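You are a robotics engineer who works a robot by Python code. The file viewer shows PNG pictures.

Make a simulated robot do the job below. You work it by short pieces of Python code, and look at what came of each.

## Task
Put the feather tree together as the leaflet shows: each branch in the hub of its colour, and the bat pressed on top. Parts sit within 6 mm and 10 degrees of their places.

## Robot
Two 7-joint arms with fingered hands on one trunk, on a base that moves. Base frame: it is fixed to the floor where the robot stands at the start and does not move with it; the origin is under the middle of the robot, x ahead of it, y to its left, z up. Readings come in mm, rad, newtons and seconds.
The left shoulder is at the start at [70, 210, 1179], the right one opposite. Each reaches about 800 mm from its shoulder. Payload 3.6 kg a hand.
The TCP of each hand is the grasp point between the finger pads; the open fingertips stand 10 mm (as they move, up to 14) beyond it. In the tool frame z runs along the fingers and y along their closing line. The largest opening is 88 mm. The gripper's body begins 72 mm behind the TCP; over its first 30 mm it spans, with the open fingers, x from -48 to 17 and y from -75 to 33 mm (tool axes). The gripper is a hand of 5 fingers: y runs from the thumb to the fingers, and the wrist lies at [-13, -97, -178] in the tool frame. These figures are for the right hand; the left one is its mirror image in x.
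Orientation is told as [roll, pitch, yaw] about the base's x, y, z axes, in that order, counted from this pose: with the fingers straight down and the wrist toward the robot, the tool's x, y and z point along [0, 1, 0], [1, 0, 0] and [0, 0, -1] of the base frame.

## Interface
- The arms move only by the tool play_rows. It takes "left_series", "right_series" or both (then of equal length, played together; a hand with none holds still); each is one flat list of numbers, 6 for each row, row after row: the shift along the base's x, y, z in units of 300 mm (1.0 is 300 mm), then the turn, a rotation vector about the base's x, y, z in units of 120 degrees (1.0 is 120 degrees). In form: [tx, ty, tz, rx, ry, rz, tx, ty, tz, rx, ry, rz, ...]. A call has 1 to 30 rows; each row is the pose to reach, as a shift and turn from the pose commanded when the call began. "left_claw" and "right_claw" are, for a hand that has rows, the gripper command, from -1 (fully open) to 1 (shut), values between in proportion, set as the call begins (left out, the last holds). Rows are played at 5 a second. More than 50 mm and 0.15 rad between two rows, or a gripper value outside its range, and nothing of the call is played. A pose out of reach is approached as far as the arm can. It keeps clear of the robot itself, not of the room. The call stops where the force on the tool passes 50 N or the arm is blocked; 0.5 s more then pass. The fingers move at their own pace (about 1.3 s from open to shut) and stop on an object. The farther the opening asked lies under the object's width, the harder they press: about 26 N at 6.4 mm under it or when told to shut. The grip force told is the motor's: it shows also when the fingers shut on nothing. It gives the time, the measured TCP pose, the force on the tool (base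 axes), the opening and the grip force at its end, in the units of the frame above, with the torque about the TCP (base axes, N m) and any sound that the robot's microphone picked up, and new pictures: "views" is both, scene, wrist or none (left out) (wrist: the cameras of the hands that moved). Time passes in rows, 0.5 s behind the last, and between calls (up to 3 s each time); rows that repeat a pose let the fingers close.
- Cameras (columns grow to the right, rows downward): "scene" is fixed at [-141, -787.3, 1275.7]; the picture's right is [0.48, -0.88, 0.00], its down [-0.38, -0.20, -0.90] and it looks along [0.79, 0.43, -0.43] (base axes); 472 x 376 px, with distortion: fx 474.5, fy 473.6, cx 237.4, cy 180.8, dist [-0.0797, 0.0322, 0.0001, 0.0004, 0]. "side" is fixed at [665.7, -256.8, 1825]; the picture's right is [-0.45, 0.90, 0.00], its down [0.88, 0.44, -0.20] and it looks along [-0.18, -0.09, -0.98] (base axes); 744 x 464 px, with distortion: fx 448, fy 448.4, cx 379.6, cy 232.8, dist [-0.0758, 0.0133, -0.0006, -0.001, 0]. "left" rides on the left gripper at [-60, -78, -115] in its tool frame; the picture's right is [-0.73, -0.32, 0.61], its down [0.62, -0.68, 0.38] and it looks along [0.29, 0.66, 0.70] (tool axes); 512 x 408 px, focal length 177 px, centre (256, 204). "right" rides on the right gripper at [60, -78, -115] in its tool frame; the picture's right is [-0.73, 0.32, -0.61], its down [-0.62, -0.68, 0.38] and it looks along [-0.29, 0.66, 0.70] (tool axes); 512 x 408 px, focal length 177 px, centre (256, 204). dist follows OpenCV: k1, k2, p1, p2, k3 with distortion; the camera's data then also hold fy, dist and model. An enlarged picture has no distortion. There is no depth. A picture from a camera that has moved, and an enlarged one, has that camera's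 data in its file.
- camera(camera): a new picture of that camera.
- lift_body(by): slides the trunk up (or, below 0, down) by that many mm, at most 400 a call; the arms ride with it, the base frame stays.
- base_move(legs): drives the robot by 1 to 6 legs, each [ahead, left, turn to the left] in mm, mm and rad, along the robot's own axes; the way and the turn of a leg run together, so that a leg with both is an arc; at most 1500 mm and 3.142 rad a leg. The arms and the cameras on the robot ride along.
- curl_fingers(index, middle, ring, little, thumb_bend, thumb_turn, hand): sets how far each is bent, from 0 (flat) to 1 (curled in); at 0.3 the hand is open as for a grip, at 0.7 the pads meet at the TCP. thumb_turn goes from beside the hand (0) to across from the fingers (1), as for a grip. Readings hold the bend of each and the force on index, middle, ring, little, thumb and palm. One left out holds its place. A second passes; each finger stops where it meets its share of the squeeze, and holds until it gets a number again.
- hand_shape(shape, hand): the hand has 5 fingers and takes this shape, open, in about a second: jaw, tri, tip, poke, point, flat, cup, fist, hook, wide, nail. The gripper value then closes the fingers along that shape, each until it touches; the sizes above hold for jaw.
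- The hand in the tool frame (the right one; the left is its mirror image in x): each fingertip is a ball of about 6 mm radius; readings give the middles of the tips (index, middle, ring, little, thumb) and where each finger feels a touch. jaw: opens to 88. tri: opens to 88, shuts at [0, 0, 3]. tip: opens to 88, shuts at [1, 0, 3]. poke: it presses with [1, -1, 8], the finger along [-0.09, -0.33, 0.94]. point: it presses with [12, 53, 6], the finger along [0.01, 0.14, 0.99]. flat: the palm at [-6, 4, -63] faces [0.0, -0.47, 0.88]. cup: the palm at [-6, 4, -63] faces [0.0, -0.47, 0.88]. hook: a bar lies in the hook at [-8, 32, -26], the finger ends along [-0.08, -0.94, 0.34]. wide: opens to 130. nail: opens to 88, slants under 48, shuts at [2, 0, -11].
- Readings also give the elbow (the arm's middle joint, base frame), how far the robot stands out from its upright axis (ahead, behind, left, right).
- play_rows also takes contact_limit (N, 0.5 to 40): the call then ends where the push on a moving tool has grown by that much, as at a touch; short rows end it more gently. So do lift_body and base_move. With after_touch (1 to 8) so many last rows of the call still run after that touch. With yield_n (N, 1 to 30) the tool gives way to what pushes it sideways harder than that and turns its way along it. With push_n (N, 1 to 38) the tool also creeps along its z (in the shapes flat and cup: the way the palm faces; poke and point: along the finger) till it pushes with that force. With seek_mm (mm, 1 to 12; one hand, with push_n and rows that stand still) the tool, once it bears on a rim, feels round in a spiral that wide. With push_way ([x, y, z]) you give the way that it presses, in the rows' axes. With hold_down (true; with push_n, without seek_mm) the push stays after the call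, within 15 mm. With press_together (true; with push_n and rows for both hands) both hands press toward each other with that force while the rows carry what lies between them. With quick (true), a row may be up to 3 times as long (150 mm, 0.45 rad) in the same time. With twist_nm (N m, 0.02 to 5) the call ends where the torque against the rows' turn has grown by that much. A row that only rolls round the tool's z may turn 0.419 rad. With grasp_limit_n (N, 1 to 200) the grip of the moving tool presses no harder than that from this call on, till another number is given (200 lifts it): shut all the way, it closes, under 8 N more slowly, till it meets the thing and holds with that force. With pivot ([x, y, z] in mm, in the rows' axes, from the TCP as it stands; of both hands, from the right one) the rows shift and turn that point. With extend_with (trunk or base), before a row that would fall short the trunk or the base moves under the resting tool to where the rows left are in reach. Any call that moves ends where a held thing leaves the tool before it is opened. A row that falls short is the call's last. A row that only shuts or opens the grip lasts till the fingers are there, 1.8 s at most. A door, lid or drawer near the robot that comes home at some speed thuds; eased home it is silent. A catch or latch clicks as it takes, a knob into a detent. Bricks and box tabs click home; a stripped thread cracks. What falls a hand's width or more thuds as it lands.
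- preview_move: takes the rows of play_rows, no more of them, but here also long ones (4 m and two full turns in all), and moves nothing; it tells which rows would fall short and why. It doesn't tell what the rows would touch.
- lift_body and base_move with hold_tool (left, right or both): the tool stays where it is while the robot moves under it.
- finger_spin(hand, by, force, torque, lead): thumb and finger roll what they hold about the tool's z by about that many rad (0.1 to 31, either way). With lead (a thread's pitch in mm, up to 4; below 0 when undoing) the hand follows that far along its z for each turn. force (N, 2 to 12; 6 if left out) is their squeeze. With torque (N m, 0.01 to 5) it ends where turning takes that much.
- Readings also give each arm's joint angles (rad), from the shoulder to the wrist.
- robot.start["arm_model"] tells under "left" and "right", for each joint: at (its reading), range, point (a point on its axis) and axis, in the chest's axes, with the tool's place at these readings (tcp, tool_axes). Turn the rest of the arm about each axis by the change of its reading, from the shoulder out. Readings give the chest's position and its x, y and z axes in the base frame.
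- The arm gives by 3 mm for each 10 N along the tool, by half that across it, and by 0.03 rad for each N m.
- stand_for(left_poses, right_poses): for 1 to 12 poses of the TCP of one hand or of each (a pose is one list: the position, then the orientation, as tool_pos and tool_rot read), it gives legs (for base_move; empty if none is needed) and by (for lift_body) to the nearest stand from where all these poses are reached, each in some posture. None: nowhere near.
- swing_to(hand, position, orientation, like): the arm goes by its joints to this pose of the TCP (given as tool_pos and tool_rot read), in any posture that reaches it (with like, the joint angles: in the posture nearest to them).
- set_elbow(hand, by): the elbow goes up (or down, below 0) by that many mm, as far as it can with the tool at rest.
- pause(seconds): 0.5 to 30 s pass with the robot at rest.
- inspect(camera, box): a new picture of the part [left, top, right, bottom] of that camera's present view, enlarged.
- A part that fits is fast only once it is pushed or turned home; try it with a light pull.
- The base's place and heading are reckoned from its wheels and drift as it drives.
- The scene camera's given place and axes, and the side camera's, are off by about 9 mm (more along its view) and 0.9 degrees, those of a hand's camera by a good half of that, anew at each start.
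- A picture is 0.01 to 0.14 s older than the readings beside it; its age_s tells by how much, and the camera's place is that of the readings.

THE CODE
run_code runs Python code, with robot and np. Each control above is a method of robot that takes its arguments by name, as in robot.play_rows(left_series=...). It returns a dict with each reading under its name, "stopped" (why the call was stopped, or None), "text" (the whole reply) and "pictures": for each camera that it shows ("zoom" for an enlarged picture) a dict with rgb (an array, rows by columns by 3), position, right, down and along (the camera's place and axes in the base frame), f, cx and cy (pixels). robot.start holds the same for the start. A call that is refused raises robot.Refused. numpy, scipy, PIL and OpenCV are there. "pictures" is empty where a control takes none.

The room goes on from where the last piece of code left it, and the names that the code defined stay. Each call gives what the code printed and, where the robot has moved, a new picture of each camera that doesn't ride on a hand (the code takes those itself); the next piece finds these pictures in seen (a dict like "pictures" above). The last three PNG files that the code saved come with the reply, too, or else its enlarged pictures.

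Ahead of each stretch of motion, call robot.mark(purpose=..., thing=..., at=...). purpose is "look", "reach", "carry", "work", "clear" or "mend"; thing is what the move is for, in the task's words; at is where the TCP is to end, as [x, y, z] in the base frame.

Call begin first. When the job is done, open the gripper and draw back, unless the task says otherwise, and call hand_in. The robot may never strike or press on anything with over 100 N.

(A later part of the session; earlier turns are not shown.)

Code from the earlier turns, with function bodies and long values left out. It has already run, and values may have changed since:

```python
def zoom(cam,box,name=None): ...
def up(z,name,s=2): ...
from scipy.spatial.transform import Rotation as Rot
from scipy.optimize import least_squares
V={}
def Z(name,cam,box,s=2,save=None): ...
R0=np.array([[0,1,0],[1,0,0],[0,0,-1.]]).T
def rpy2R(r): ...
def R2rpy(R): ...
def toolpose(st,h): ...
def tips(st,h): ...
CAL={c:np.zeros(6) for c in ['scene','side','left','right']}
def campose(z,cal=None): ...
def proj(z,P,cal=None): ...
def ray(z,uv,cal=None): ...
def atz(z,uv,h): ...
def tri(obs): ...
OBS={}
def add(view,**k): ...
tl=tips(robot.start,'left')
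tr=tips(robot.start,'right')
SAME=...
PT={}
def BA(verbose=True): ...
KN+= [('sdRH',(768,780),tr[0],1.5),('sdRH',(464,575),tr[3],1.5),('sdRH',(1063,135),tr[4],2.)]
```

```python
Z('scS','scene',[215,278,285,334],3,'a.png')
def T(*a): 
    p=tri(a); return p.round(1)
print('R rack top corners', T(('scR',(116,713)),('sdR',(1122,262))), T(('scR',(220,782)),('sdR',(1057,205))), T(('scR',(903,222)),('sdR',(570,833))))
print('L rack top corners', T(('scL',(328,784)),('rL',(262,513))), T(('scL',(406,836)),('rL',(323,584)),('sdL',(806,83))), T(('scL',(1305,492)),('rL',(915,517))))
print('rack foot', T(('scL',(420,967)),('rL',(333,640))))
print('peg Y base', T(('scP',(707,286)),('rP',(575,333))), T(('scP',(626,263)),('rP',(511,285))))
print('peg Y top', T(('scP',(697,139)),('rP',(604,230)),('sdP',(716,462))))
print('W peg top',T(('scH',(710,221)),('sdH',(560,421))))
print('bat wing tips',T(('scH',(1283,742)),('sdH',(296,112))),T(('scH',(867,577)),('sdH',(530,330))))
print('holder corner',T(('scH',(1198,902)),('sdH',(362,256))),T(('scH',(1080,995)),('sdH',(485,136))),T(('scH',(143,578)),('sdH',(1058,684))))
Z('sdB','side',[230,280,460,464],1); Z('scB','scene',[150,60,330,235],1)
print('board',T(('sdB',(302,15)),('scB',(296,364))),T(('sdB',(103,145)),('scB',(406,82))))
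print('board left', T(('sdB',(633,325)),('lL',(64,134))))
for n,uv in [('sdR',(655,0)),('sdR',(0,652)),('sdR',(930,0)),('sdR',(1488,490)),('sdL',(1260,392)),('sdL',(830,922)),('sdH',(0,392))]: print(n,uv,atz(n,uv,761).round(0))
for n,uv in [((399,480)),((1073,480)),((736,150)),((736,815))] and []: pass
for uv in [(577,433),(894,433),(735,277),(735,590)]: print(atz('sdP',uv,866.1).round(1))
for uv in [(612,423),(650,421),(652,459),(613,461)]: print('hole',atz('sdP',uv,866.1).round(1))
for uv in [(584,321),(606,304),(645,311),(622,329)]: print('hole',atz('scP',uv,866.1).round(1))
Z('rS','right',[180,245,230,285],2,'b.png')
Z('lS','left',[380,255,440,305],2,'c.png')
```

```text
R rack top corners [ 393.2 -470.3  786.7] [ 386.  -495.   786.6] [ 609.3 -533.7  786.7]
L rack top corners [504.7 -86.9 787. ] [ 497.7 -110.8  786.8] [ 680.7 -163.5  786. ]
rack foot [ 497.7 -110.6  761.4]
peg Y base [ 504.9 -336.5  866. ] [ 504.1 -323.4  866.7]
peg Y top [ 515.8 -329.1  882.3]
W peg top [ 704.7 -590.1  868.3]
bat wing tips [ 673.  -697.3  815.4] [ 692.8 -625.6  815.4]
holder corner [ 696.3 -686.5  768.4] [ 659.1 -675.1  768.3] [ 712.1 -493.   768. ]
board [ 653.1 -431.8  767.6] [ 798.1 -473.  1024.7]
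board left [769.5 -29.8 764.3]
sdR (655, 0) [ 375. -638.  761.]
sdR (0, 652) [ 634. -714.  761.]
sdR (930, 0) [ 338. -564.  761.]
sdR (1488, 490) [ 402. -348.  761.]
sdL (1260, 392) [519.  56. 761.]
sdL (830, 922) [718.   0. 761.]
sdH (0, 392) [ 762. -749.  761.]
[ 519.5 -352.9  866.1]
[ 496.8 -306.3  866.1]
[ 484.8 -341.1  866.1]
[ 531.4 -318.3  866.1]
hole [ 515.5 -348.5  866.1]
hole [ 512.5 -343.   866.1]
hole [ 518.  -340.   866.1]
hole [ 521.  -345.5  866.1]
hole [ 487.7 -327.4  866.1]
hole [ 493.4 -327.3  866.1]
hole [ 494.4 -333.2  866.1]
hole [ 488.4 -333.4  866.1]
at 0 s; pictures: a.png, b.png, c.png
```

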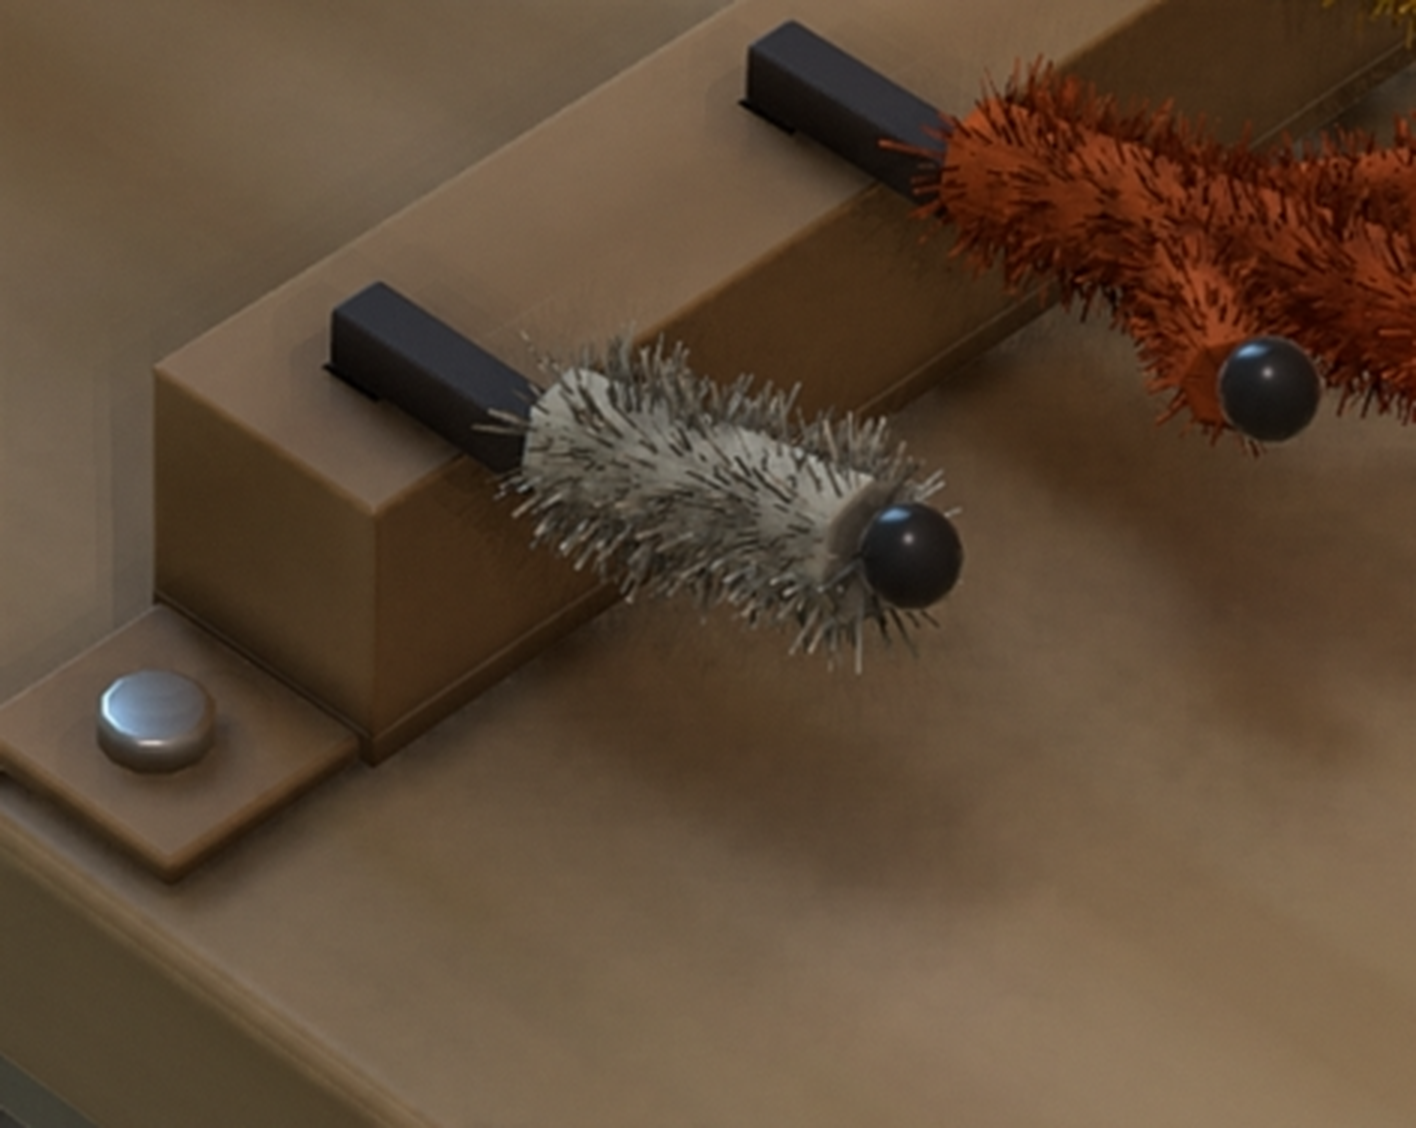

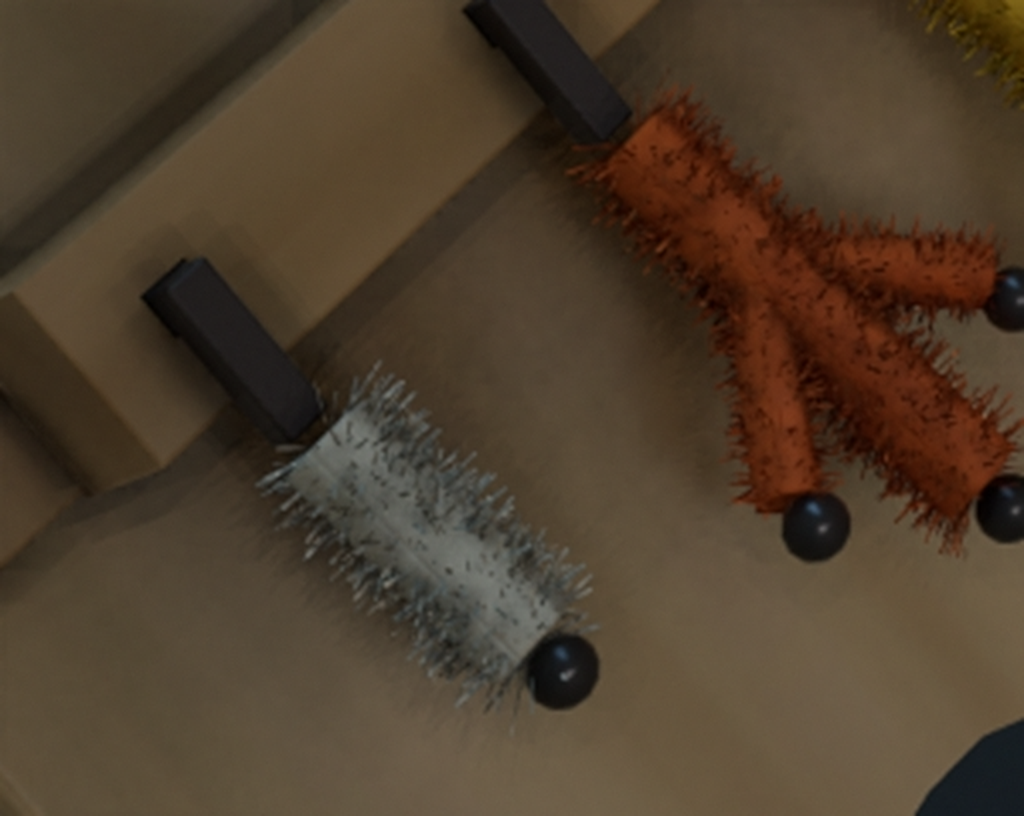

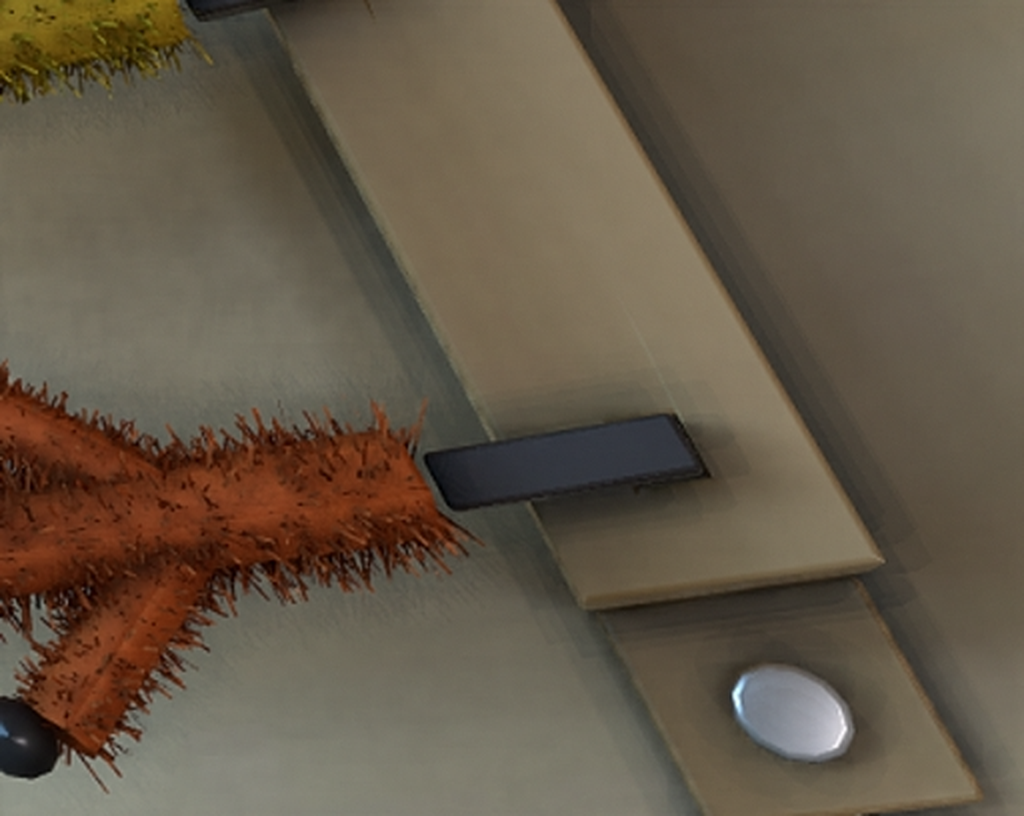

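```python
print('R1 top corners',T(('scS',(333,313)),('rS',(163,288))),T(('scS',(381,283)),('rS',(201,259))))
for uv in [(333,313),(381,283)]: print(atz('scS',uv,792.7).round(1))
for uv in [(163,288),(201,259),(322,413),(293,442)]: print(atz('rS',uv,792.7).round(1))
for uv in [(671,413),(703,473),(425,455),(452,510)]: print('L1',atz('lS',uv,792.7).round(1))
for uv in [(322,369),(376,402)]: print('hole',atz('scS',uv,786.7).round(1))
for n,uv in [('R1',(1062,266)),('R2',(943,389)),('R3',(822,516)),('R4',(699,644)),('R5',(574,774))]: print(n,atz('sdR',uv,792.7).round(1))
z=zoom('left',[310,80,355,125]); up(z,'a.png')
z=zoom('left',[330,105,375,140]); up(z,'b.png')
z=zoom('scene',[225,140,250,170]); up(z,'c.png')
```

```text
R1 top corners [ 399.8 -483.6  792.6] [ 404.5 -485.4  793.1]
[ 399.9 -483.6  792.7]
[ 405.2 -485.2  792.7]
[ 399.7 -483.5  792.7]
[ 404.5 -485.3  792.7]
[ 397.5 -506.5  792.7]
[ 393.3 -505.4  792.7]
L1 [ 515.  -105.5  792.7]
L1 [ 509.3 -103.7  792.7]
L1 [521.1 -83.9 792.7]
L1 [515.8 -82.2 792.7]
hole [ 399.8 -482.7  786.7]
hole [ 398.3 -488.6  786.7]
R1 [ 403.1 -483.7  792.7]
R2 [ 450.5 -497.5  792.7]
R3 [ 498.5 -511.2  792.7]
R4 [ 546.4 -525.   792.7]
R5 [ 594.4 -538.9  792.7]
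at 0 s; pictures: a.png, b.png, c.png
```

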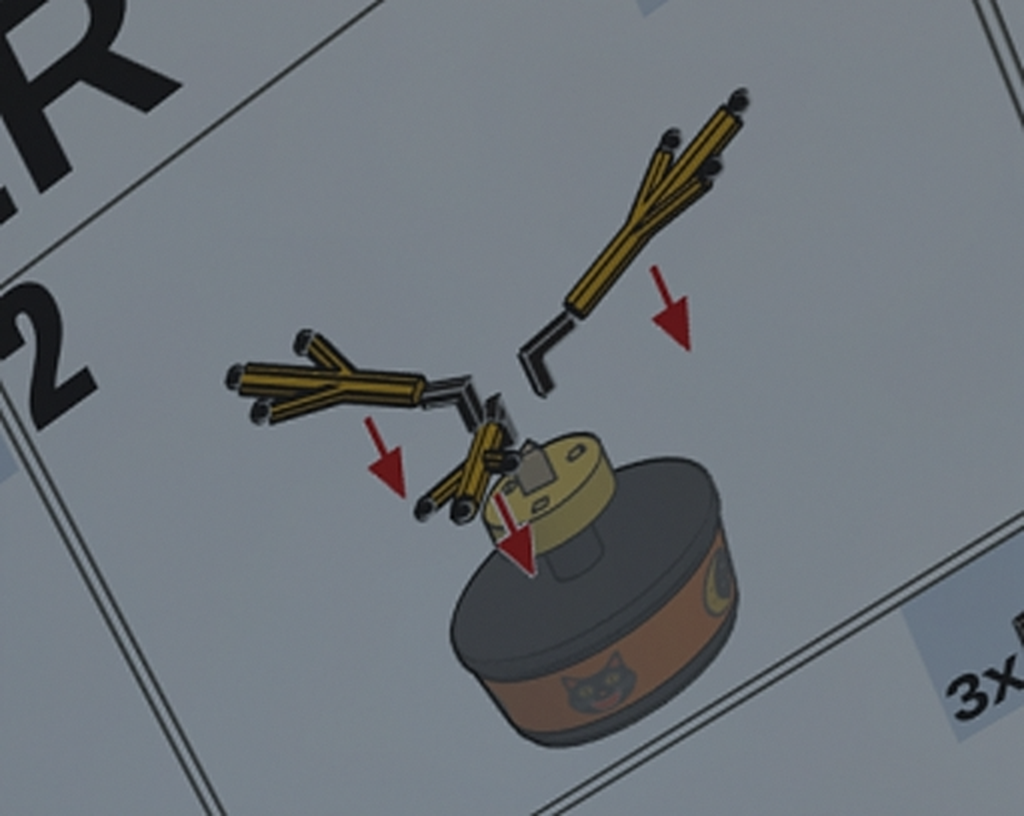

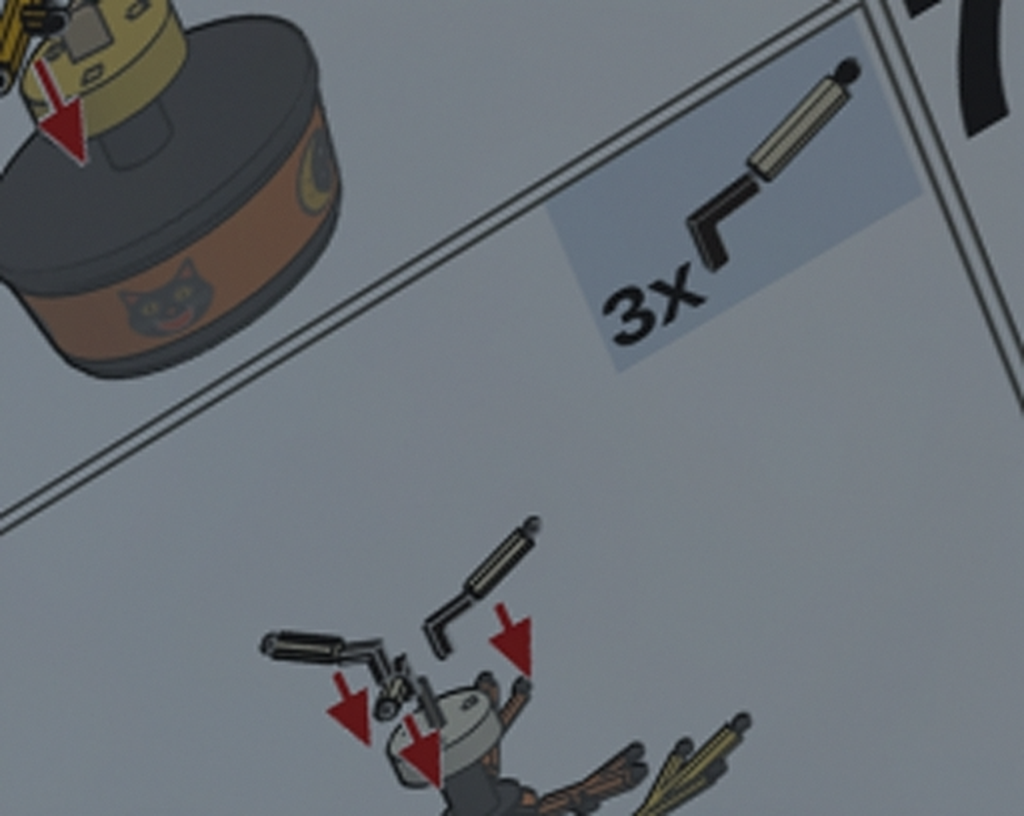

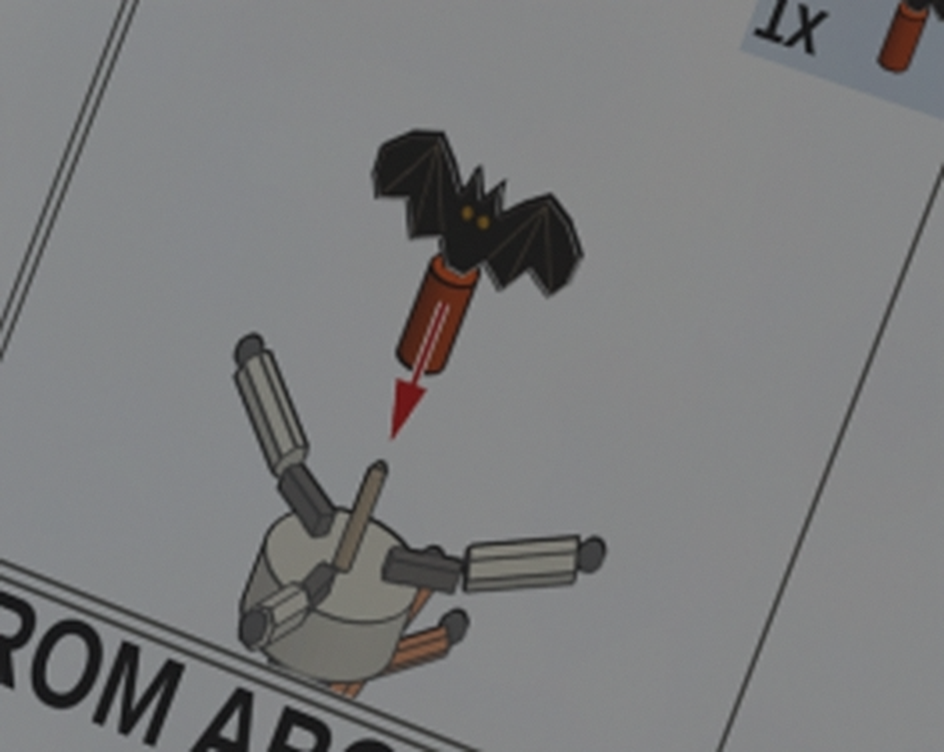

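```python
AM=robot.start['arm_model']
def rod(a,t):
    K=np.array([[0,-a[2],a[1]],[a[2],0,-a[0]],[-a[1],a[0],0]]); return np.eye(3)+np.sin(t)*K+(1-np.cos(t))*K@K
MM={}
for h in AM:
    m=AM[h]; ax=np.array(m['axis']); ax/=np.linalg.norm(ax,axis=1)[:,None]
    TA=np.array(m['tool_axes']).T; U,_,Vt=np.linalg.svd(TA)
    MM[h]=dict(at=np.array(m['at']),lim=np.array(m['range']),pt=np.array(m['point']),ax=ax,tcp=np.array(m['tcp']),R=U@Vt)
def fk(h,q):
    m=MM[h]; R=np.eye(3); t=np.zeros(3); P=[];A=[]
    for i in range(7):
        P.append(R@m['pt'][i]+t); A.append(R@m['ax'][i])
        Ri=rod(m['ax'][i],q[i]-m['at'][i]); t=t+R@(m['pt'][i]-Ri@m['pt'][i]); R=R@Ri
    return R@m['tcp']+t,R@m['R'],np.array(P),np.array(A)
def ik(h,p,R,q0,it=60,marg=0.0,null=0.15):
    m=MM[h]; q=np.array(q0,float); lo=m['lim'][:,0]+marg; hi=m['lim'][:,1]-marg; mid=(lo+hi)/2; half=(hi-lo)/2
    for k in range(it):
        pp,RR,P,A=fk(h,q); e=np.r_[(p-pp)/300,Rot.from_matrix(R@RR.T).as_rotvec()]
        if k>it*0.6 and np.linalg.norm(e)<1e-4: break
        J=np.vstack([np.cross(A,pp-P).T/300,A.T])
        for rep in range(3):
            Ji=J.T@np.linalg.inv(J@J.T+1e-3*np.eye(6)); dq=Ji@e
            if k<it*0.6: dq+=(np.eye(7)-Ji@J)@(-null*((q-mid)/half)**5/half)
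            blk=((q<=lo+1e-6)&(dq<0))|((q>=hi-1e-6)&(dq>0))
            if not blk.any() or not np.abs(J[:,blk]).any(): break
            J=J.copy(); J[:,blk]=0
        n=np.abs(dq).max(); 
        if n>0.3: dq*=0.3/n
        q=np.clip(q+dq,lo,hi)
    pp,RR,P,A=fk(h,q); e=np.r_[(p-pp)/300,Rot.from_matrix(R@RR.T).as_rotvec()]
    return q,np.linalg.norm(e),np.min(np.minimum(q-m['lim'][:,0],m['lim'][:,1]-q))
def Rz(a): return Rot.from_euler('z',a,degrees=True).as_matrix()
def u2(a): return np.array([np.cos(np.radians(a)),np.sin(np.radians(a)),0])
C=(PT['Ya']+PT['Yb']+PT['Yc'])/3; print(C,[np.degrees(np.arctan2(*(PT[k]-C)[1::-1])) for k in['Ya','Yb','Yc']],[np.linalg.norm(PT[k]-C) for k in['Ya','Yb','Yc']])
def tochest(B,p,R):
    Rb=Rz(B[2]); return Rb.T@(p-np.array([B[0],B[1],B[3]])),Rb.T@R
QN={'right':np.array([0.3,0.8,0.8,1.4,0.8,-0.8,0.]),'left':np.array([0.3,0.8,-0.8,1.4,-0.8,-0.8,0.])}
for h in QN:
    print(h,fk(h,QN[h])[0].round(0),fk(h,QN[h])[2][3].round(0),fk(h,np.zeros(7))[2].round(0))
import time
rng=np.random.default_rng(0)
def allsol(h,B,p,yaw,n=12):
    pc,Rc=tochest(B,p,Rz(yaw)@R0); out=[]
    for i in range(n):
        q,e,mg=ik(h,pc,Rc,rng.uniform(MM[h]['lim'][:,0],MM[h]['lim'][:,1]),it=80)
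        if e<2e-3 and not any(np.abs(q-o[0]).max()<0.5 for o in out): out.append((q,mg,fk(h,q)[2][3]))
    return out
B=(27,-192,-16,1179)
t=time.time()
for h,p,yaw in [('right',[490,-545,797],-16),('right',C+52*u2(-60)+[0,0,10],30),('right',C+52*u2(0)+[0,0,80],90),('right',C+52*u2(180)+[0,0,150],-90),('left',[570,-80,797],-16),('left',C+52*u2(180)+[0,0,10],90)]:
    print(h,yaw)
    for q,mg,el in allsol(h,B,np.array(p),yaw): print('  ',q.round(2),round(mg,2),el.round(0))
print(time.time()-t)
```

```text
[ 508.15 -329.8   866.14] [np.float64(-179.08301461623384), np.float64(-59.269873155901344), np.float64(60.934964605754026)] [np.float64(16.986101875022328), np.float64(17.024332595776627), np.float64(17.053293609482786)]
right [ 489. -717.  -84.] [ 146. -443. -183.] [[  68. -140.    0.]
 [  68. -208.    1.]
 [  68. -209.  -91.]
 [  97. -209. -306.]
 [  68. -209. -399.]
 [  69. -209. -597.]
 [  69. -210. -652.]]
left [ 568.  439. -391.] [ 155.  417. -213.] [[  68.  144.    0.]
 [  68.  212.   -0.]
 [  68.  212.  -92.]
 [  97.  212. -307.]
 [  69.  211. -400.]
 [  69.  211. -598.]
 [  69.  211. -653.]]
right -16
   [ 0.57  0.75 -0.87  1.74 -2.7   1.12 -2.31] 0.16 [ 213. -401. -191.]
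   [ 1.39  0.83 -2.    1.74 -2.58  0.82 -1.67] 0.28 [ 288. -418.  -51.]
right 30
   [ 1.95  0.25 -2.56  1.69 -2.26  0.15 -1.84] 0.0 [ 356. -270.   90.]
   [ 1.18  0.6  -1.45  1.69  1.03 -0.89  0.36] 0.52 [ 319. -357.  -97.]
   [ 1.82  0.4  -2.35  1.69  1.15 -0.33  0.86] 0.22 [ 354. -309.   54.]
right 90
   [ 1.5   0.28 -1.63  1.09 -1.    1.17  1.95] 0.24 [ 370. -266.  -23.]
right -90
   [ 2.34 -0.21 -2.37  1.66 -0.99  1.36 -0.54] 0.05 [ 294. -125.  193.]
   [ 2.36 -0.23 -2.39  1.66  2.17 -1.34  2.59] 0.08 [ 289. -120.  196.]
left -16
   [ 1.16  1.07 -1.76  1.93  0.47 -0.87  1.35] 0.54 [223. 468. -73.]
   [ 0.07  0.41 -0.12  1.93  0.28 -1.3   0.25] 0.12 [ 118.  331. -280.]
   [ 1.31  1.05 -1.95  1.93 -2.68  0.83 -1.7 ] 0.18 [235. 465. -55.]
   [ 1.63  0.93 -2.37  1.93  0.4  -0.74  1.73] 0.19 [267. 447.  -8.]
   [ 0.37  0.92 -0.74  1.93 -2.69  1.08 -2.3 ] 0.17 [ 160.  444. -181.]
left 90
4.96795392036438
at 0 s; pictures: none, as the robot has not moved
```

```python
QN={'right':np.array([1.2,0.7,-1.5,1.7,1.0,-0.9,0.4]),'left':np.array([1.16,1.07,-1.76,1.93,0.47,-0.87,1.35])}
def yawrange(h,B,pf,start=0,marg=0.05):
    pc,Rc=tochest(B,pf(start),Rz(start)@R0); q0,e,mg=ik(h,pc,Rc,QN[h],marg=marg)
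    if e>2e-3: return None
    res=[]
    for sg in(-1,1):
        q=q0; y=start
        while abs(y)<160:
            pc,Rc=tochest(B,pf(y+sg*10),Rz(y+sg*10)@R0); q1,e,mg=ik(h,pc,Rc,q,it=25,marg=marg)
            if e>3e-3 or np.abs(q1-q).max()>0.9: break
            q=q1;y+=sg*10
        res.append(y)
    return res
print(MM['right']['lim'].T, MM['right']['at'],MM['left']['at'])
t=time.time()
for hd in(-16,0):
  for dist in(420,500):
    for H in(1120,1200,1300):
        b=C[:2]-dist*u2(hd)[:2]; B=(b[0],b[1],hd,H); s=''
        for zz in(876,1018):
            for h,sg in(('right',-1),('left',1)):
                s+=' %s%d:%s'%(h[0],zz,yawrange(h,B,lambda y:np.r_[C[:2],zz]+52*u2(y+sg*90),hd))
        print(hd,dist,H,s)
print(time.time()-t)
```

```text
[[-1.15 -0.4  -2.57  0.03 -2.86 -1.41 -3.  ]
 [ 2.97  2.57  2.57  2.51  2.86  1.41  3.  ]] [-1.15  1.18  1.65  2.2   1.56 -1.41  0.24] [ 1.92  0.29 -1.65  1.56  1.28 -1.41  1.3 ]
-16 420 1120  r876:[-96, 154] l876:[-166, 54] r1018:[-96, 124] l1018:[-156, 64]
-16 420 1200  r876:[-56, 164] l876:[-166, 34] r1018:[-106, 134] l1018:[-166, 74]
-16 420 1300  r876:[-56, 164] l876:[-166, 24] r1018:[-76, 154] l1018:[-166, 44]
-16 500 1120  r876:[-106, 114] l876:[-146, 74] r1018:[-96, 94] l1018:[-126, 54]
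-16 500 1200  r876:[-106, 114] l876:[-146, 74] r1018:[-96, 104] l1018:[-136, 64]
-16 500 1300  r876:[-106, 94] l876:[-126, 64] r1018:[-106, 114] l1018:[-146, 74]
0 420 1120  r876:[-80, 160] l876:[-160, 70] r1018:[-80, 140] l1018:[-140, 80]
0 420 1200  r876:[-40, 160] l876:[-160, 50] r1018:[-90, 150] l1018:[-150, 90]
0 420 1300  r876:[-40, 160] l876:[-160, 40] r1018:[-60, 160] l1018:[-160, 60]
0 500 1120  r876:[-90, 130] l876:[-130, 90] r1018:[-80, 110] l1018:[-110, 70]
0 500 1200  r876:[-90, 130] l876:[-130, 90] r1018:[-80, 120] l1018:[-120, 80]
0 500 1300  r876:[-90, 110] l876:[-110, 80] r1018:[-90, 130] l1018:[-130, 90]
23.8213050365448
at 0 s; pictures: none, as the robot has not moved
```

```python
TH=-16.1; nT=u2(TH); tT=u2(TH+90); A0=0.9
PIN={}
for i in range(5): PIN['R%d'%(i+1)]=np.array([401.7,-486.8,790.2])+50*i*nT
for i in range(4): PIN['L%d'%(i+1)]=np.array([512.8,-102.2,790.2])+55*i*nT
for k in PIN:
    d=PT[k+'t']-PIN[k]; print(k,np.hypot(*d[:2]).round(1),np.degrees(np.arctan2(d[1],d[0])).round(1),d[2].round(1))
def Ry(a): return Rot.from_euler('y',a,degrees=True).as_matrix()
def Rx(a): return Rot.from_euler('x',a,degrees=True).as_matrix()
def gripR(h,beta,psi=13):
    f=u2(beta)*np.cos(np.radians(psi))+np.array([0,0,np.sin(np.radians(psi))])
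    x=-f if h=='right' else f
    y=u2(beta+90) if h=='right' else u2(beta-90)
    return np.stack([x,y,np.cross(x,y)],1)
def gripP(pin,beta,d=32): return pin+d*u2(beta)+np.array([0,0,6+3])
def chain(h,B,poses,marg=0.03,q=None):
    out=[]; 
    pc,Rc=tochest(B,*poses[0]); q,e,mg=ik(h,pc,Rc,QN[h] if q is None else q,marg=marg); out.append((e,mg))
    for (p0,Ra),(p1,Rb) in zip(poses[:-1],poses[1:]):
        rv=Rot.from_matrix(Rb@Ra.T).as_rotvec(); n=max(3,int(np.linalg.norm(rv)/0.25)); em=0
        for k in range(1,n+1):
            pc,Rc=tochest(B,p0+(p1-p0)*k/n,Rot.from_rotvec(rv*k/n).as_matrix()@Ra); q,e,mg=ik(h,pc,Rc,q,it=25,marg=marg); em=max(em,e)
        out.append((em,mg))
    return out,q
def hole(level,beta): return C+17*u2(beta)+np.array([0,0,3.5+70.8*level])
jobs={'Ly180':('left','L2',74,0,181),'Ry180':('right','R3',-106,0,181),'Ly-60':('left','L2',74,0,-59),'Ro0':('right','R5',-106,1,1),'Rw180':('right','R1',-106,2,181)}
t=time.time()
for hd,dist,lat,H in [(-16,480,0,1179),(-16,500,60,1179),(-8,500,0,1179),(0,500,0,1179),(0,500,60,1179),(0,520,100,1150),(-25,470,0,1179),(-25,490,60,1179),(8,480,0,1179),(0,480,-60,1179)]:
    b=C[:2]-dist*u2(hd)[:2]+lat*u2(hd+90)[:2]; B=(b[0],b[1],hd,H); s=''
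    for j,(h,k,b0,lv,b1) in jobs.items():
        o,q=chain(h,B,[(gripP(PIN[k],b0),gripR(h,b0)),(gripP(hole(lv,b1),b1),gripR(h,b1))])
        s+=' %s:%.3f/%.2f'%(j,max(o[0][0],o[1][0]),o[1][1])
    print(hd,dist,lat,H,b.round(0),s)
print(time.time()-t)
```

```text
R1 58.5 -106.4 12.3
R2 84.8 -106.4 18.1
R3 109.0 -106.3 23.7
R4 58.5 -106.5 12.3
R5 84.9 -106.4 18.2
L1 84.8 73.5 18.4
L2 109.0 73.7 23.9
L3 58.3 73.7 12.4
L4 108.7 73.7 23.8
-16 480 0 1179 [  47. -197.]  Ly180:0.081/0.03 Ry180:0.000/0.04 Ly-60:0.000/0.25 Ro0:0.000/0.43 Rw180:0.000/0.03
-16 500 60 1179 [  44. -134.]  Ly180:0.185/0.03 Ry180:0.000/0.07 Ly-60:0.000/0.19 Ro0:0.000/0.35 Rw180:0.000/0.04
-8 500 0 1179 [  13. -260.]  Ly180:0.090/0.03 Ry180:0.018/0.03 Ly-60:0.000/0.11 Ro0:0.000/0.47 Rw180:0.078/0.03
0 500 0 1179 [   8. -330.]  Ly180:0.063/0.03 Ry180:0.051/0.03 Ly-60:0.000/0.05 Ro0:0.000/0.56 Rw180:0.122/0.03
0 500 60 1179 [   8. -270.]  Ly180:0.151/0.03 Ry180:0.008/0.03 Ly-60:0.000/0.03 Ro0:0.000/0.51 Rw180:0.082/0.03
0 520 100 1150 [ -12. -230.]  Ly180:0.247/0.03 Ry180:0.029/0.03 Ly-60:0.296/0.03 Ro0:0.000/0.41 Rw180:0.133/0.03
-25 470 0 1179 [  82. -131.]  Ly180:0.081/0.03 Ry180:0.000/0.06 Ly-60:0.000/0.38 Ro0:0.000/0.35 Rw180:0.000/0.03
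-25 490 60 1179 [ 89. -68.]  Ly180:0.183/0.03 Ry180:0.000/0.08 Ly-60:0.000/0.35 Ro0:0.000/0.28 Rw180:0.000/0.06
8 480 0 1179 [  33. -397.]  Ly180:0.003/0.03 Ry180:0.049/0.03 Ly-60:0.000/0.04 Ro0:0.000/0.69 Rw180:0.125/0.03
0 480 -60 1179 [  28. -390.]  Ly180:0.000/0.04 Ry180:0.121/0.03 Ly-60:0.000/0.09 Ro0:0.000/0.64 Rw180:0.173/0.03
8.366847276687622
at 0 s; pictures: none, as the robot has not moved
```

```python
TH=-16.3; nT=u2(TH); tT=u2(TH+90)
HO=(PT['Oa']+PT['Ob']+PT['Oc'])/3; HW=(PT['Wa']+PT['Wb']+PT['Wc'])/3
def bestmargin(h,B,p,R,q0):
    pc,Rc=tochest(B,p,R); best=None;q=q0
    for mg in(0,0.05,0.1,0.15,0.2,0.3):
        q1,e,_=ik(h,pc,Rc,q,it=60,marg=mg)
        if e>1.5e-3: break
        best=mg;q=q1
    return best,q
t=time.time()
qi=np.array([2.36,-0.23,-2.39,1.66,2.17,-1.34,2.59])
for hd,dist,lat in [(-16,480,0),(-25,470,0),(-25,470,60),(-35,470,0),(-35,470,-60),(-25,440,60),(-16,460,80)]:
  for H in (1100,1179,1260):
    b=C[:2]-dist*u2(hd)[:2]+lat*u2(hd+90)[:2]; B=(b[0],b[1],hd,H); s=''
    for lv in(0,2):
        m,q=bestmargin('right',B,gripP(hole(lv,181),181),gripR('right',181),qi); s+=' %s %s el%s'%(m,q.round(1),fk('right',q)[2][3].round(0))
    sh=np.r_[b,H]+Rz(hd)@[68,-210,0]
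    print(hd,dist,lat,H,b.round(0),s,'bat',np.linalg.norm(np.array([590,-634,978])-sh).round(0))
print(time.time()-t)
```

```text
-16 480 0 1100 [  47. -197.]  0.05 [ 2.2 -0.3 -2.5  1.5  2.3 -1.4  2.4] el[310. -93. 152.] None [ 2.4 -0.2 -2.4  1.7  2.2 -1.3  2.6] el[ 290. -119.  195.] bat 590.0
-16 480 0 1179 [  47. -197.]  0.05 [ 1.9 -0.3 -2.5  1.5  2.1 -1.4  2.5] el[343. -99.  84.] 0 [ 2.4 -0.3 -2.5  1.5  2.4 -1.4  2.3] el[277. -90. 193.] bat 612.0
-16 480 0 1260 [  47. -197.]  0.05 [ 1.7 -0.3 -2.5  1.3  1.9 -1.4  2.6] el[355. -98.   9.] 0.05 [ 2.1 -0.3 -2.5  1.5  2.2 -1.4  2.5] el[320. -96. 137.] bat 643.0
-25 470 0 1100 [  82. -131.]  0.1 [ 2.2 -0.3 -2.4  1.7  2.2 -1.3  2.4] el[ 308. -103.  162.] 0 [ 2.7 -0.3 -2.5  1.6  2.5 -1.4  2. ] el[222. -95. 242.] bat 618.0
-25 470 0 1179 [  82. -131.]  0.1 [ 2.  -0.3 -2.5  1.6  2.  -1.3  2.5] el[ 342. -105.   95.] 0.05 [ 2.4 -0.3 -2.4  1.7  2.3 -1.4  2.3] el[ 278. -108.  202.] bat 638.0
-25 470 0 1260 [  82. -131.]  0.05 [ 1.7 -0.3 -2.5  1.4  1.7 -1.4  2.6] el[ 361. -114.   11.] 0.1 [ 2.2 -0.3 -2.4  1.6  2.1 -1.3  2.4] el[ 319. -105.  147.] bat 668.0
-25 470 60 1100 [108. -77.]  0.1 [ 2.2 -0.1 -2.5  1.8  2.  -1.3  2.4] el[ 319. -157.  172.] 0.05 [ 2.7 -0.1 -2.5  1.8  2.4 -1.4  2.1] el[ 228. -148.  257.] bat 624.0
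-25 470 60 1179 [108. -77.]  0.1 [ 2.  -0.1 -2.5  1.8  1.8 -1.3  2.6] el[ 356. -163.  100.] 0.1 [ 2.4 -0.1 -2.5  1.8  2.2 -1.3  2.3] el[ 283. -158.  215.] bat 644.0
-25 470 60 1260 [108. -77.]  0.05 [ 1.7 -0.1 -2.5  1.6  1.7 -1.3  2.6] el[ 370. -157.   26.] 0.1 [ 2.2 -0.1 -2.5  1.8  2.  -1.3  2.5] el[ 329. -160.  156.] bat 673.0
-35 470 0 1100 [123. -60.]  0.1 [ 2.2 -0.2 -2.4  1.7  2.  -1.3  2.4] el[ 316. -124.  163.] 0.1 [ 2.7 -0.3 -2.5  1.7  2.4 -1.3  1.9] el[ 218. -109.  250.] bat 655.0
-35 470 0 1179 [123. -60.]  0.1 [ 2.  -0.2 -2.4  1.7  1.8 -1.3  2.5] el[ 347. -121.   96.] 0.1 [ 2.4 -0.2 -2.4  1.8  2.1 -1.3  2.2] el[ 280. -125.  207.] bat 674.0
-35 470 0 1260 [123. -60.]  0.05 [ 1.7 -0.2 -2.5  1.5  1.6 -1.3  2.5] el[ 363. -123.   16.] 0.1 [ 2.2 -0.2 -2.4  1.7  1.9 -1.3  2.4] el[ 324. -123.  148.] bat 703.0
-35 470 -60 1100 [  89. -109.]  0 [ 2.2 -0.3 -2.3  1.5  2.  -1.4  2.3] el[313. -85. 140.] 0 [ 2.6 -0.4 -2.4  1.5  2.5 -1.4  1.9] el[223. -70. 228.] bat 658.0
-35 470 -60 1179 [  89. -109.]  0 [ 1.9 -0.4 -2.4  1.5  1.9 -1.4  2.4] el[339. -83.  73.] 0 [ 2.3 -0.3 -2.3  1.5  2.2 -1.4  2.2] el[282. -86. 185.] bat 678.0
-35 470 -60 1260 [  89. -109.]  0 [ 1.6 -0.4 -2.4  1.3  1.7 -1.4  2.5] el[349. -82.  -4.] 0 [ 2.1 -0.3 -2.3  1.5  2.  -1.4  2.4] el[321. -85. 126.] bat 706.0
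-25 440 60 1100 [135. -89.]  0.1 [ 2.3 -0.1 -2.4  1.9  2.  -1.3  2.5] el[ 310. -153.  183.] 0.05 [ 2.7 -0.1 -2.4  1.9  2.4 -1.4  2.1] el[ 215. -156.  266.] bat 595.0
-25 440 60 1179 [135. -89.]  0.1 [ 2.  -0.1 -2.5  1.9  1.8 -1.3  2.7] el[ 351. -156.  110.] 0.1 [ 2.5 -0.1 -2.4  1.9  2.2 -1.3  2.4] el[ 273. -159.  225.] bat 616.0
-25 440 60 1260 [135. -89.]  0.05 [ 1.8 -0.1 -2.5  1.7  1.7 -1.3  2.7] el[ 369. -153.   32.] 0.1 [ 2.2 -0.1 -2.5  1.9  2.  -1.2  2.6] el[ 320. -152.  168.] bat 647.0
-16 460 80 1100 [  88. -126.]  0.05 [ 2.3 -0.1 -2.5  1.8  2.1 -1.3  2.5] el[ 318. -163.  174.] 0 [ 2.7 -0.1 -2.5  1.8  2.4 -1.4  2.2] el[ 229. -157.  258.] bat 585.0
-16 460 80 1179 [  88. -126.]  0.05 [ 2.  -0.1 -2.5  1.8  1.9 -1.3  2.7] el[ 353. -162.  108.] 0.05 [ 2.4 -0.1 -2.5  1.9  2.2 -1.3  2.4] el[ 283. -166.  217.] bat 606.0
-16 460 80 1260 [  88. -126.]  0.05 [ 1.7 -0.1 -2.5  1.6  1.7 -1.3  2.7] el[ 372. -168.   26.] 0.05 [ 2.2 -0.1 -2.5  1.8  2.1 -1.3  2.6] el[ 327. -163.  160.] bat 638.0
6.4062583446502686
at 0 s; pictures: none, as the robot has not moved
```

```python
ST=robot.start
def rows_from(p0,Ra,poses):
    out=[]
    for p,R in poses: out+=list((np.asarray(p)-p0)/300)+list(Rot.from_matrix(R@Ra.T).as_rotvec()/np.radians(120))
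    return [float(v) for v in out]
def hyp(B,p,R):
    pc,Rc=tochest(B,np.asarray(p,float),R); return pc+np.array([3,-2.2,1178.6]),Rc
def prev(h,B,poses,show=True):
    p0,Ra=toolpose(ST,h); ps=[hyp(B,*x) for x in poses] if B is not None else poses
    r=robot.preview_move(**{h+'_series':rows_from(p0,Ra,ps)})
    return r
def gripRx(h,beta,psi=13):
    return gripR('left' if h=='right' else 'right',beta,psi)
UP=np.array([0,0,1.])
def job(h,k,lv,b1,psi=13):
    b0=-106.3 if k[0]=='R' else 73.7; side='right' if k[0]=='R' else 'left'
    P0=gripP(PIN[k],b0); P1=gripP(hole(lv,b1),b1); top=P1[2]+50
    db=(b1-b0+180)%360-180
    ps=[(P0+60*UP,gripR(side,b0,psi)),(P0,gripR(side,b0,psi)),(P0+60*UP,gripR(side,b0,psi))]
    for s in(.33,.66,1):
        p=P0+(P1-P0)*s; p[2]=top; ps.append((p,gripR(side,b0+db*s,psi)))
    ps.append((P1,gripR(side,b1,psi))); return ps
hd,dist,lat,H=-16,460,40,1179
b=C[:2]-dist*u2(hd)[:2]+lat*u2(hd+90)[:2]; B=(b[0],b[1],hd,H); print(B)
for a in [('right','R3',0,181),('right','R3',0,181,-20),('right','L2',0,181),('left','R3',0,181),('left','L2',0,-59),('left','R1',2,181),('right','R1',2,181),('right','R1',2,181,-20),('right','L3',2,181),('right','R5',1,1)]:
    r=prev(a[0],B,job(*a)); print(a,r['text'][:420])
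```

```text
(np.float64(76.99076759136412), np.float64(-164.55503789239654), -16, 1179)
('right', 'R3', 0, 181) right hand would fall short: row 2, 3, 4, 5, 6, 7 (row 2: joint 1, 2 at its end (1 is at the shoulder); short by 45.0 mm and 0.0 rad; another posture of the arm reaches the last pose; with extend_with the robot looks for a place from which the rows are in reach)
right fingertips at the last pose, as now bent (base frame): [[433.0, -101.0, 876.0], [420.0, -106.0, 878.0], [408.0, -110.0, 884.0], [399.0, -111.0, 902.0],
('right', 'R3', 0, 181, -20) right hand would fall short: row 2, 5, 6, 7 (row 2: joint 1, 7 at its end (1 is at the shoulder); short by 28.0 mm and 0.0 rad; another posture of the arm reaches the last pose; with extend_with the robot looks for a place from which the rows are in reach)
right fingertips at the last pose, as now bent (base frame): [[434.0, -101.0, 878.0], [422.0, -106.0, 873.0], [409.0, -110.0, 871.0], [391.0, -113.0, 881.0], [400.
('right', 'L2', 0, 181) right hand would fall short: row 1, 2, 3, 4, 5, 6, 7 (row 1: joint 4 at its end (1 is at the shoulder); short by 567.0 mm and 0.175 rad; another posture of the arm reaches the last pose; with extend_with the robot looks for a place from which the rows are in reach)
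right fingertips at the last pose, as now bent (base frame): [[395.0, -10.0, 878.0], [408.0, -6.0, 874.0], [421.0, -1.0, 873.0], [438.0, 1.0, 886.0], [429
('left', 'R3', 0, 181) left hand would fall short: row 2 (row 2: the arm would meet the robot's body; short by 20.0 mm and 0.0 rad; another posture of the arm reaches the last pose; with extend_with the robot looks for a place from which the rows are in reach)
left fingertips at the last pose, as now bent (base frame): [[424.0, -103.0, 879.0], [437.0, -100.0, 875.0], [451.0, -96.0, 874.0], [466.0, -89.0, 887.0], [400.0, -7.0, 879.0]]
('left', 'L2', 0, -59) every row is in reach
left fingertips at the last pose, as now bent (base frame): [[461.0, -107.0, 877.0], [470.0, -117.0, 879.0], [480.0, -126.0, 885.0], [488.0, -130.0, 903.0], [532.0, -38.0, 879.0]]
('left', 'R1', 2, 181) every row is in reach
left fingertips at the last pose, as now bent (base frame): [[424.0, -103.0, 1020.0], [437.0, -100.0, 1016.0], [451.0, -96.0, 1016.0], [466.0, -89.0, 1029.0], [400.0, -7.0, 1020.0]]
('right', 'R1', 2, 181) right hand would fall short: row 2, 5, 6, 7 (row 2: joint 1, 2 at its end (1 is at the shoulder); short by 30.0 mm and 0.0 rad; another posture of the arm reaches the last pose; with extend_with the robot looks for a place from which the rows are in reach)
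right fingertips at the last pose, as now bent (base frame): [[433.0, -101.0, 1017.0], [420.0, -106.0, 1019.0], [408.0, -110.0, 1025.0], [399.0, -111.0, 1044.0], [
('right', 'R1', 2, 181, -20) right hand would fall short: row 2, 4, 5, 6, 7 (row 2: joint 1, 7 at its end (1 is at the shoulder); short by 6.0 mm and 0.0 rad; another posture of the arm reaches the last pose; with extend_with the robot looks for a place from which the rows are in reach)
right fingertips at the last pose, as now bent (base frame): [[434.0, -101.0, 1020.0], [422.0, -106.0, 1014.0], [409.0, -110.0, 1012.0], [391.0, -113.0, 1023.0],
('right', 'L3', 2, 181) right hand would fall short: row 1, 2, 3, 4, 5, 6 (row 1: joint 4 at its end (1 is at the shoulder); short by 520.0 mm and 0.175 rad; another posture of the arm reaches the last pose; with extend_with the robot looks for a place from which the rows are in reach)
right fingertips at the last pose, as now bent (base frame): [[395.0, -10.0, 1019.0], [408.0, -6.0, 1015.0], [421.0, -1.0, 1015.0], [438.0, 1.0, 1028.0], [42
('right', 'R5', 1, 1) right hand would fall short: row 1, 2, 3, 4, 6, 7 (row 1: joint 1, 2 at its end (1 is at the shoulder); short by 31.0 mm and 0.017 rad; another posture of the arm reaches the last pose; with extend_with the robot looks for a place from which the rows are in reach)
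right fingertips at the last pose, as now bent (base frame): [[490.0, 18.0, 946.0], [503.0, 23.0, 949.0], [515.0, 27.0, 955.0], [524.0, 28.0, 973.0], [523.
at 0 s; pictures: scene, side
```

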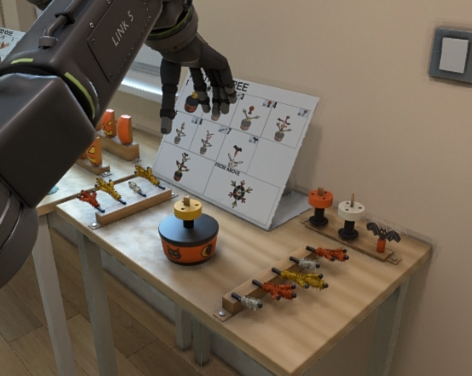

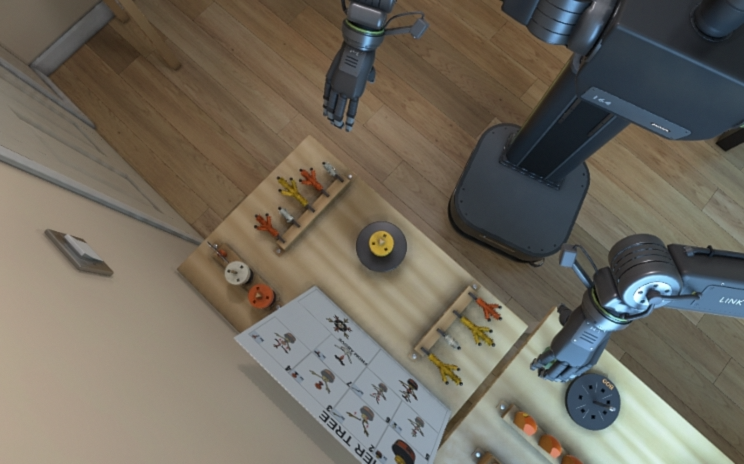

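```python
t=time.time()
def mir(q): return q*np.array([1,1,-1,1,-1,1,-1])
for hd,dist,lat,H in [(-16,460,0,1179),(-16,460,-40,1179),(-8,460,0,1179),(-16,460,40,1179)]:
    b=C[:2]-dist*u2(hd)[:2]+lat*u2(hd+90)[:2]; B=(b[0],b[1],hd,H); print(hd,dist,lat,H,b.round(0))
    for h,lv in(('left',0),('right',0),('right',2)):
        s=''
        for psi in(0,-15,-25):
            m,q=bestmargin(h,B,gripP(hole(lv,181),181),gripR(h,181,psi),qi if h=='right' else mir(qi)); s+=' | %d: %s %s'%(psi,m,q.round(1))
        print('  ',h,lv,s)
    for h,k,side,b0 in(('right','L2','left',73.7),('left','R3','right',-106.3),('left','R1','right',-106.3)):
        m,q=bestmargin(h,B,gripP(PIN[k],b0),gripR(side,b0),QN[h]); print('   cross',h,k,m,q.round(1),fk(h,q)[2][3].round(0))
print(time.time()-t)
```

```text
-16 460 0 1179 [  66. -203.]
   left 0  | 0: None [ 2.4 -0.2  2.4  1.7 -2.2 -1.3 -2.6] | -15: None [ 2.4 -0.2  2.4  1.7 -2.2 -1.3 -2.6] | -25: None [ 2.4 -0.2  2.4  1.7 -2.2 -1.3 -2.6]
   right 0  | 0: 0.05 [ 2.  -0.3 -2.4  1.7  1.8 -1.3  2.9] | -15: None [ 2.4 -0.2 -2.4  1.7  2.2 -1.3  2.6] | -25: None [ 2.4 -0.2 -2.4  1.7  2.2 -1.3  2.6]
   right 2  | 0: 0.1 [ 2.4 -0.2 -2.3  1.8  2.2 -1.3  2.7] | -15: 0.05 [ 2.6 -0.3 -2.4  2.   2.1 -1.1  3. ] | -25: None [ 2.4 -0.2 -2.4  1.7  2.2 -1.3  2.6]
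   cross right L2 0.05 [ 1.  -0.3 -1.6  1.1  0.4 -1.2  1.7] [ 301.  -82. -156.]
   cross left R3 0.15 [ 1.1 -0.2 -1.7  1.1  0.5 -1.1  1.7] [ 324.  113. -140.]
   cross left R1 0.15 [ 1.3 -0.2 -2.   1.4  0.6 -1.3  2.1] [ 340.  110. -102.]
-16 460 -40 1179 [  55. -241.]
   left 0  | 0: None [ 2.4 -0.2  2.4  1.7 -2.2 -1.3 -2.6] | -15: None [ 2.4 -0.2  2.4  1.7 -2.2 -1.3 -2.6] | -25: None [ 2.4 -0.2  2.4  1.7 -2.2 -1.3 -2.6]
   right 0  | 0: 0.05 [ 2.  -0.3 -2.4  1.6  1.9 -1.3  2.9] | -15: None [ 2.4 -0.2 -2.4  1.7  2.2 -1.3  2.6] | -25: None [ 2.4 -0.2 -2.4  1.7  2.2 -1.3  2.6]
   right 2  | 0: 0.05 [ 2.4 -0.3 -2.3  1.7  2.2 -1.4  2.7] | -15: 0.05 [ 2.5 -0.3 -2.3  1.9  2.1 -1.2  3. ] | -25: None [ 2.4 -0.2 -2.4  1.7  2.2 -1.3  2.6]
   cross right L2 None [ 1.2  0.7 -1.5  1.7  1.  -0.9  0.4] [ 305. -384.  -89.]
   cross left R3 0.3 [ 1.2 -0.1 -1.8  1.3  0.5 -1.1  1.8] [ 345.  153. -120.]
   cross left R1 0.2 [ 1.4 -0.2 -2.1  1.6  0.6 -1.2  2.3] [357. 131. -67.]
-8 460 0 1179 [  53. -266.]
   left 0  | 0: None [ 2.4 -0.2  2.4  1.7 -2.2 -1.3 -2.6] | -15: None [ 2.4 -0.2  2.4  1.7 -2.2 -1.3 -2.6] | -25: None [ 2.4 -0.2  2.4  1.7 -2.2 -1.3 -2.6]
   right 0  | 0: 0.05 [ 2.  -0.3 -2.5  1.6  2.  -1.2  2.9] | -15: None [ 2.4 -0.2 -2.4  1.7  2.2 -1.3  2.6] | -25: None [ 2.4 -0.2 -2.4  1.7  2.2 -1.3  2.6]
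   right 2  | 0: 0.1 [ 2.5 -0.3 -2.4  1.7  2.4 -1.3  2.7] | -15: 0 [ 2.6 -0.3 -2.3  1.9  2.2 -1.2  3. ] | -25: None [ 2.4 -0.2 -2.4  1.7  2.2 -1.3  2.6]
   cross right L2 None [ 1.2  0.7 -1.5  1.7  1.  -0.9  0.4] [ 305. -384.  -89.]
   cross left R3 0.2 [ 1.1 -0.2 -1.7  1.2  0.5 -1.1  1.6] [ 328.  129. -142.]
   cross left R1 0.15 [ 1.2 -0.2 -2.   1.6  0.5 -1.3  2. ] [ 344.  133. -111.]
-16 460 40 1179 [  77. -165.]
   left 0  | 0: None [ 2.4 -0.2  2.4  1.7 -2.2 -1.3 -2.6] | -15: None [ 2.4 -0.2  2.4  1.7 -2.2 -1.3 -2.6] | -25: None [ 2.4 -0.2  2.4  1.7 -2.2 -1.3 -2.6]
   right 0  | 0: 0.05 [ 2.1 -0.2 -2.5  1.8  1.8 -1.2  3. ] | -15: None [ 2.4 -0.2 -2.4  1.7  2.2 -1.3  2.6] | -25: None [ 2.4 -0.2 -2.4  1.7  2.2 -1.3  2.6]
   right 2  | 0: 0.15 [ 2.5 -0.1 -2.4  1.9  2.1 -1.3  2.7] | -15: 0.05 [ 2.6 -0.2 -2.4  2.1  2.1 -1.   3. ] | -25: None [ 2.4 -0.2 -2.4  1.7  2.2 -1.3  2.6]
   cross right L2 0.2 [ 1.1 -0.2 -1.8  1.3  0.5 -1.2  1.9] [ 333. -120. -128.]
   cross left R3 0 [ 1.  -0.4 -1.6  0.8  0.4 -1.1  1.6] [ 298.   65. -143.]
   cross left R1 0.05 [ 1.1 -0.3 -1.8  1.3  0.4 -1.3  1.9] [ 309.   86. -145.]
5.048393726348877
at 0 s; pictures: none, as the robot has not moved
```

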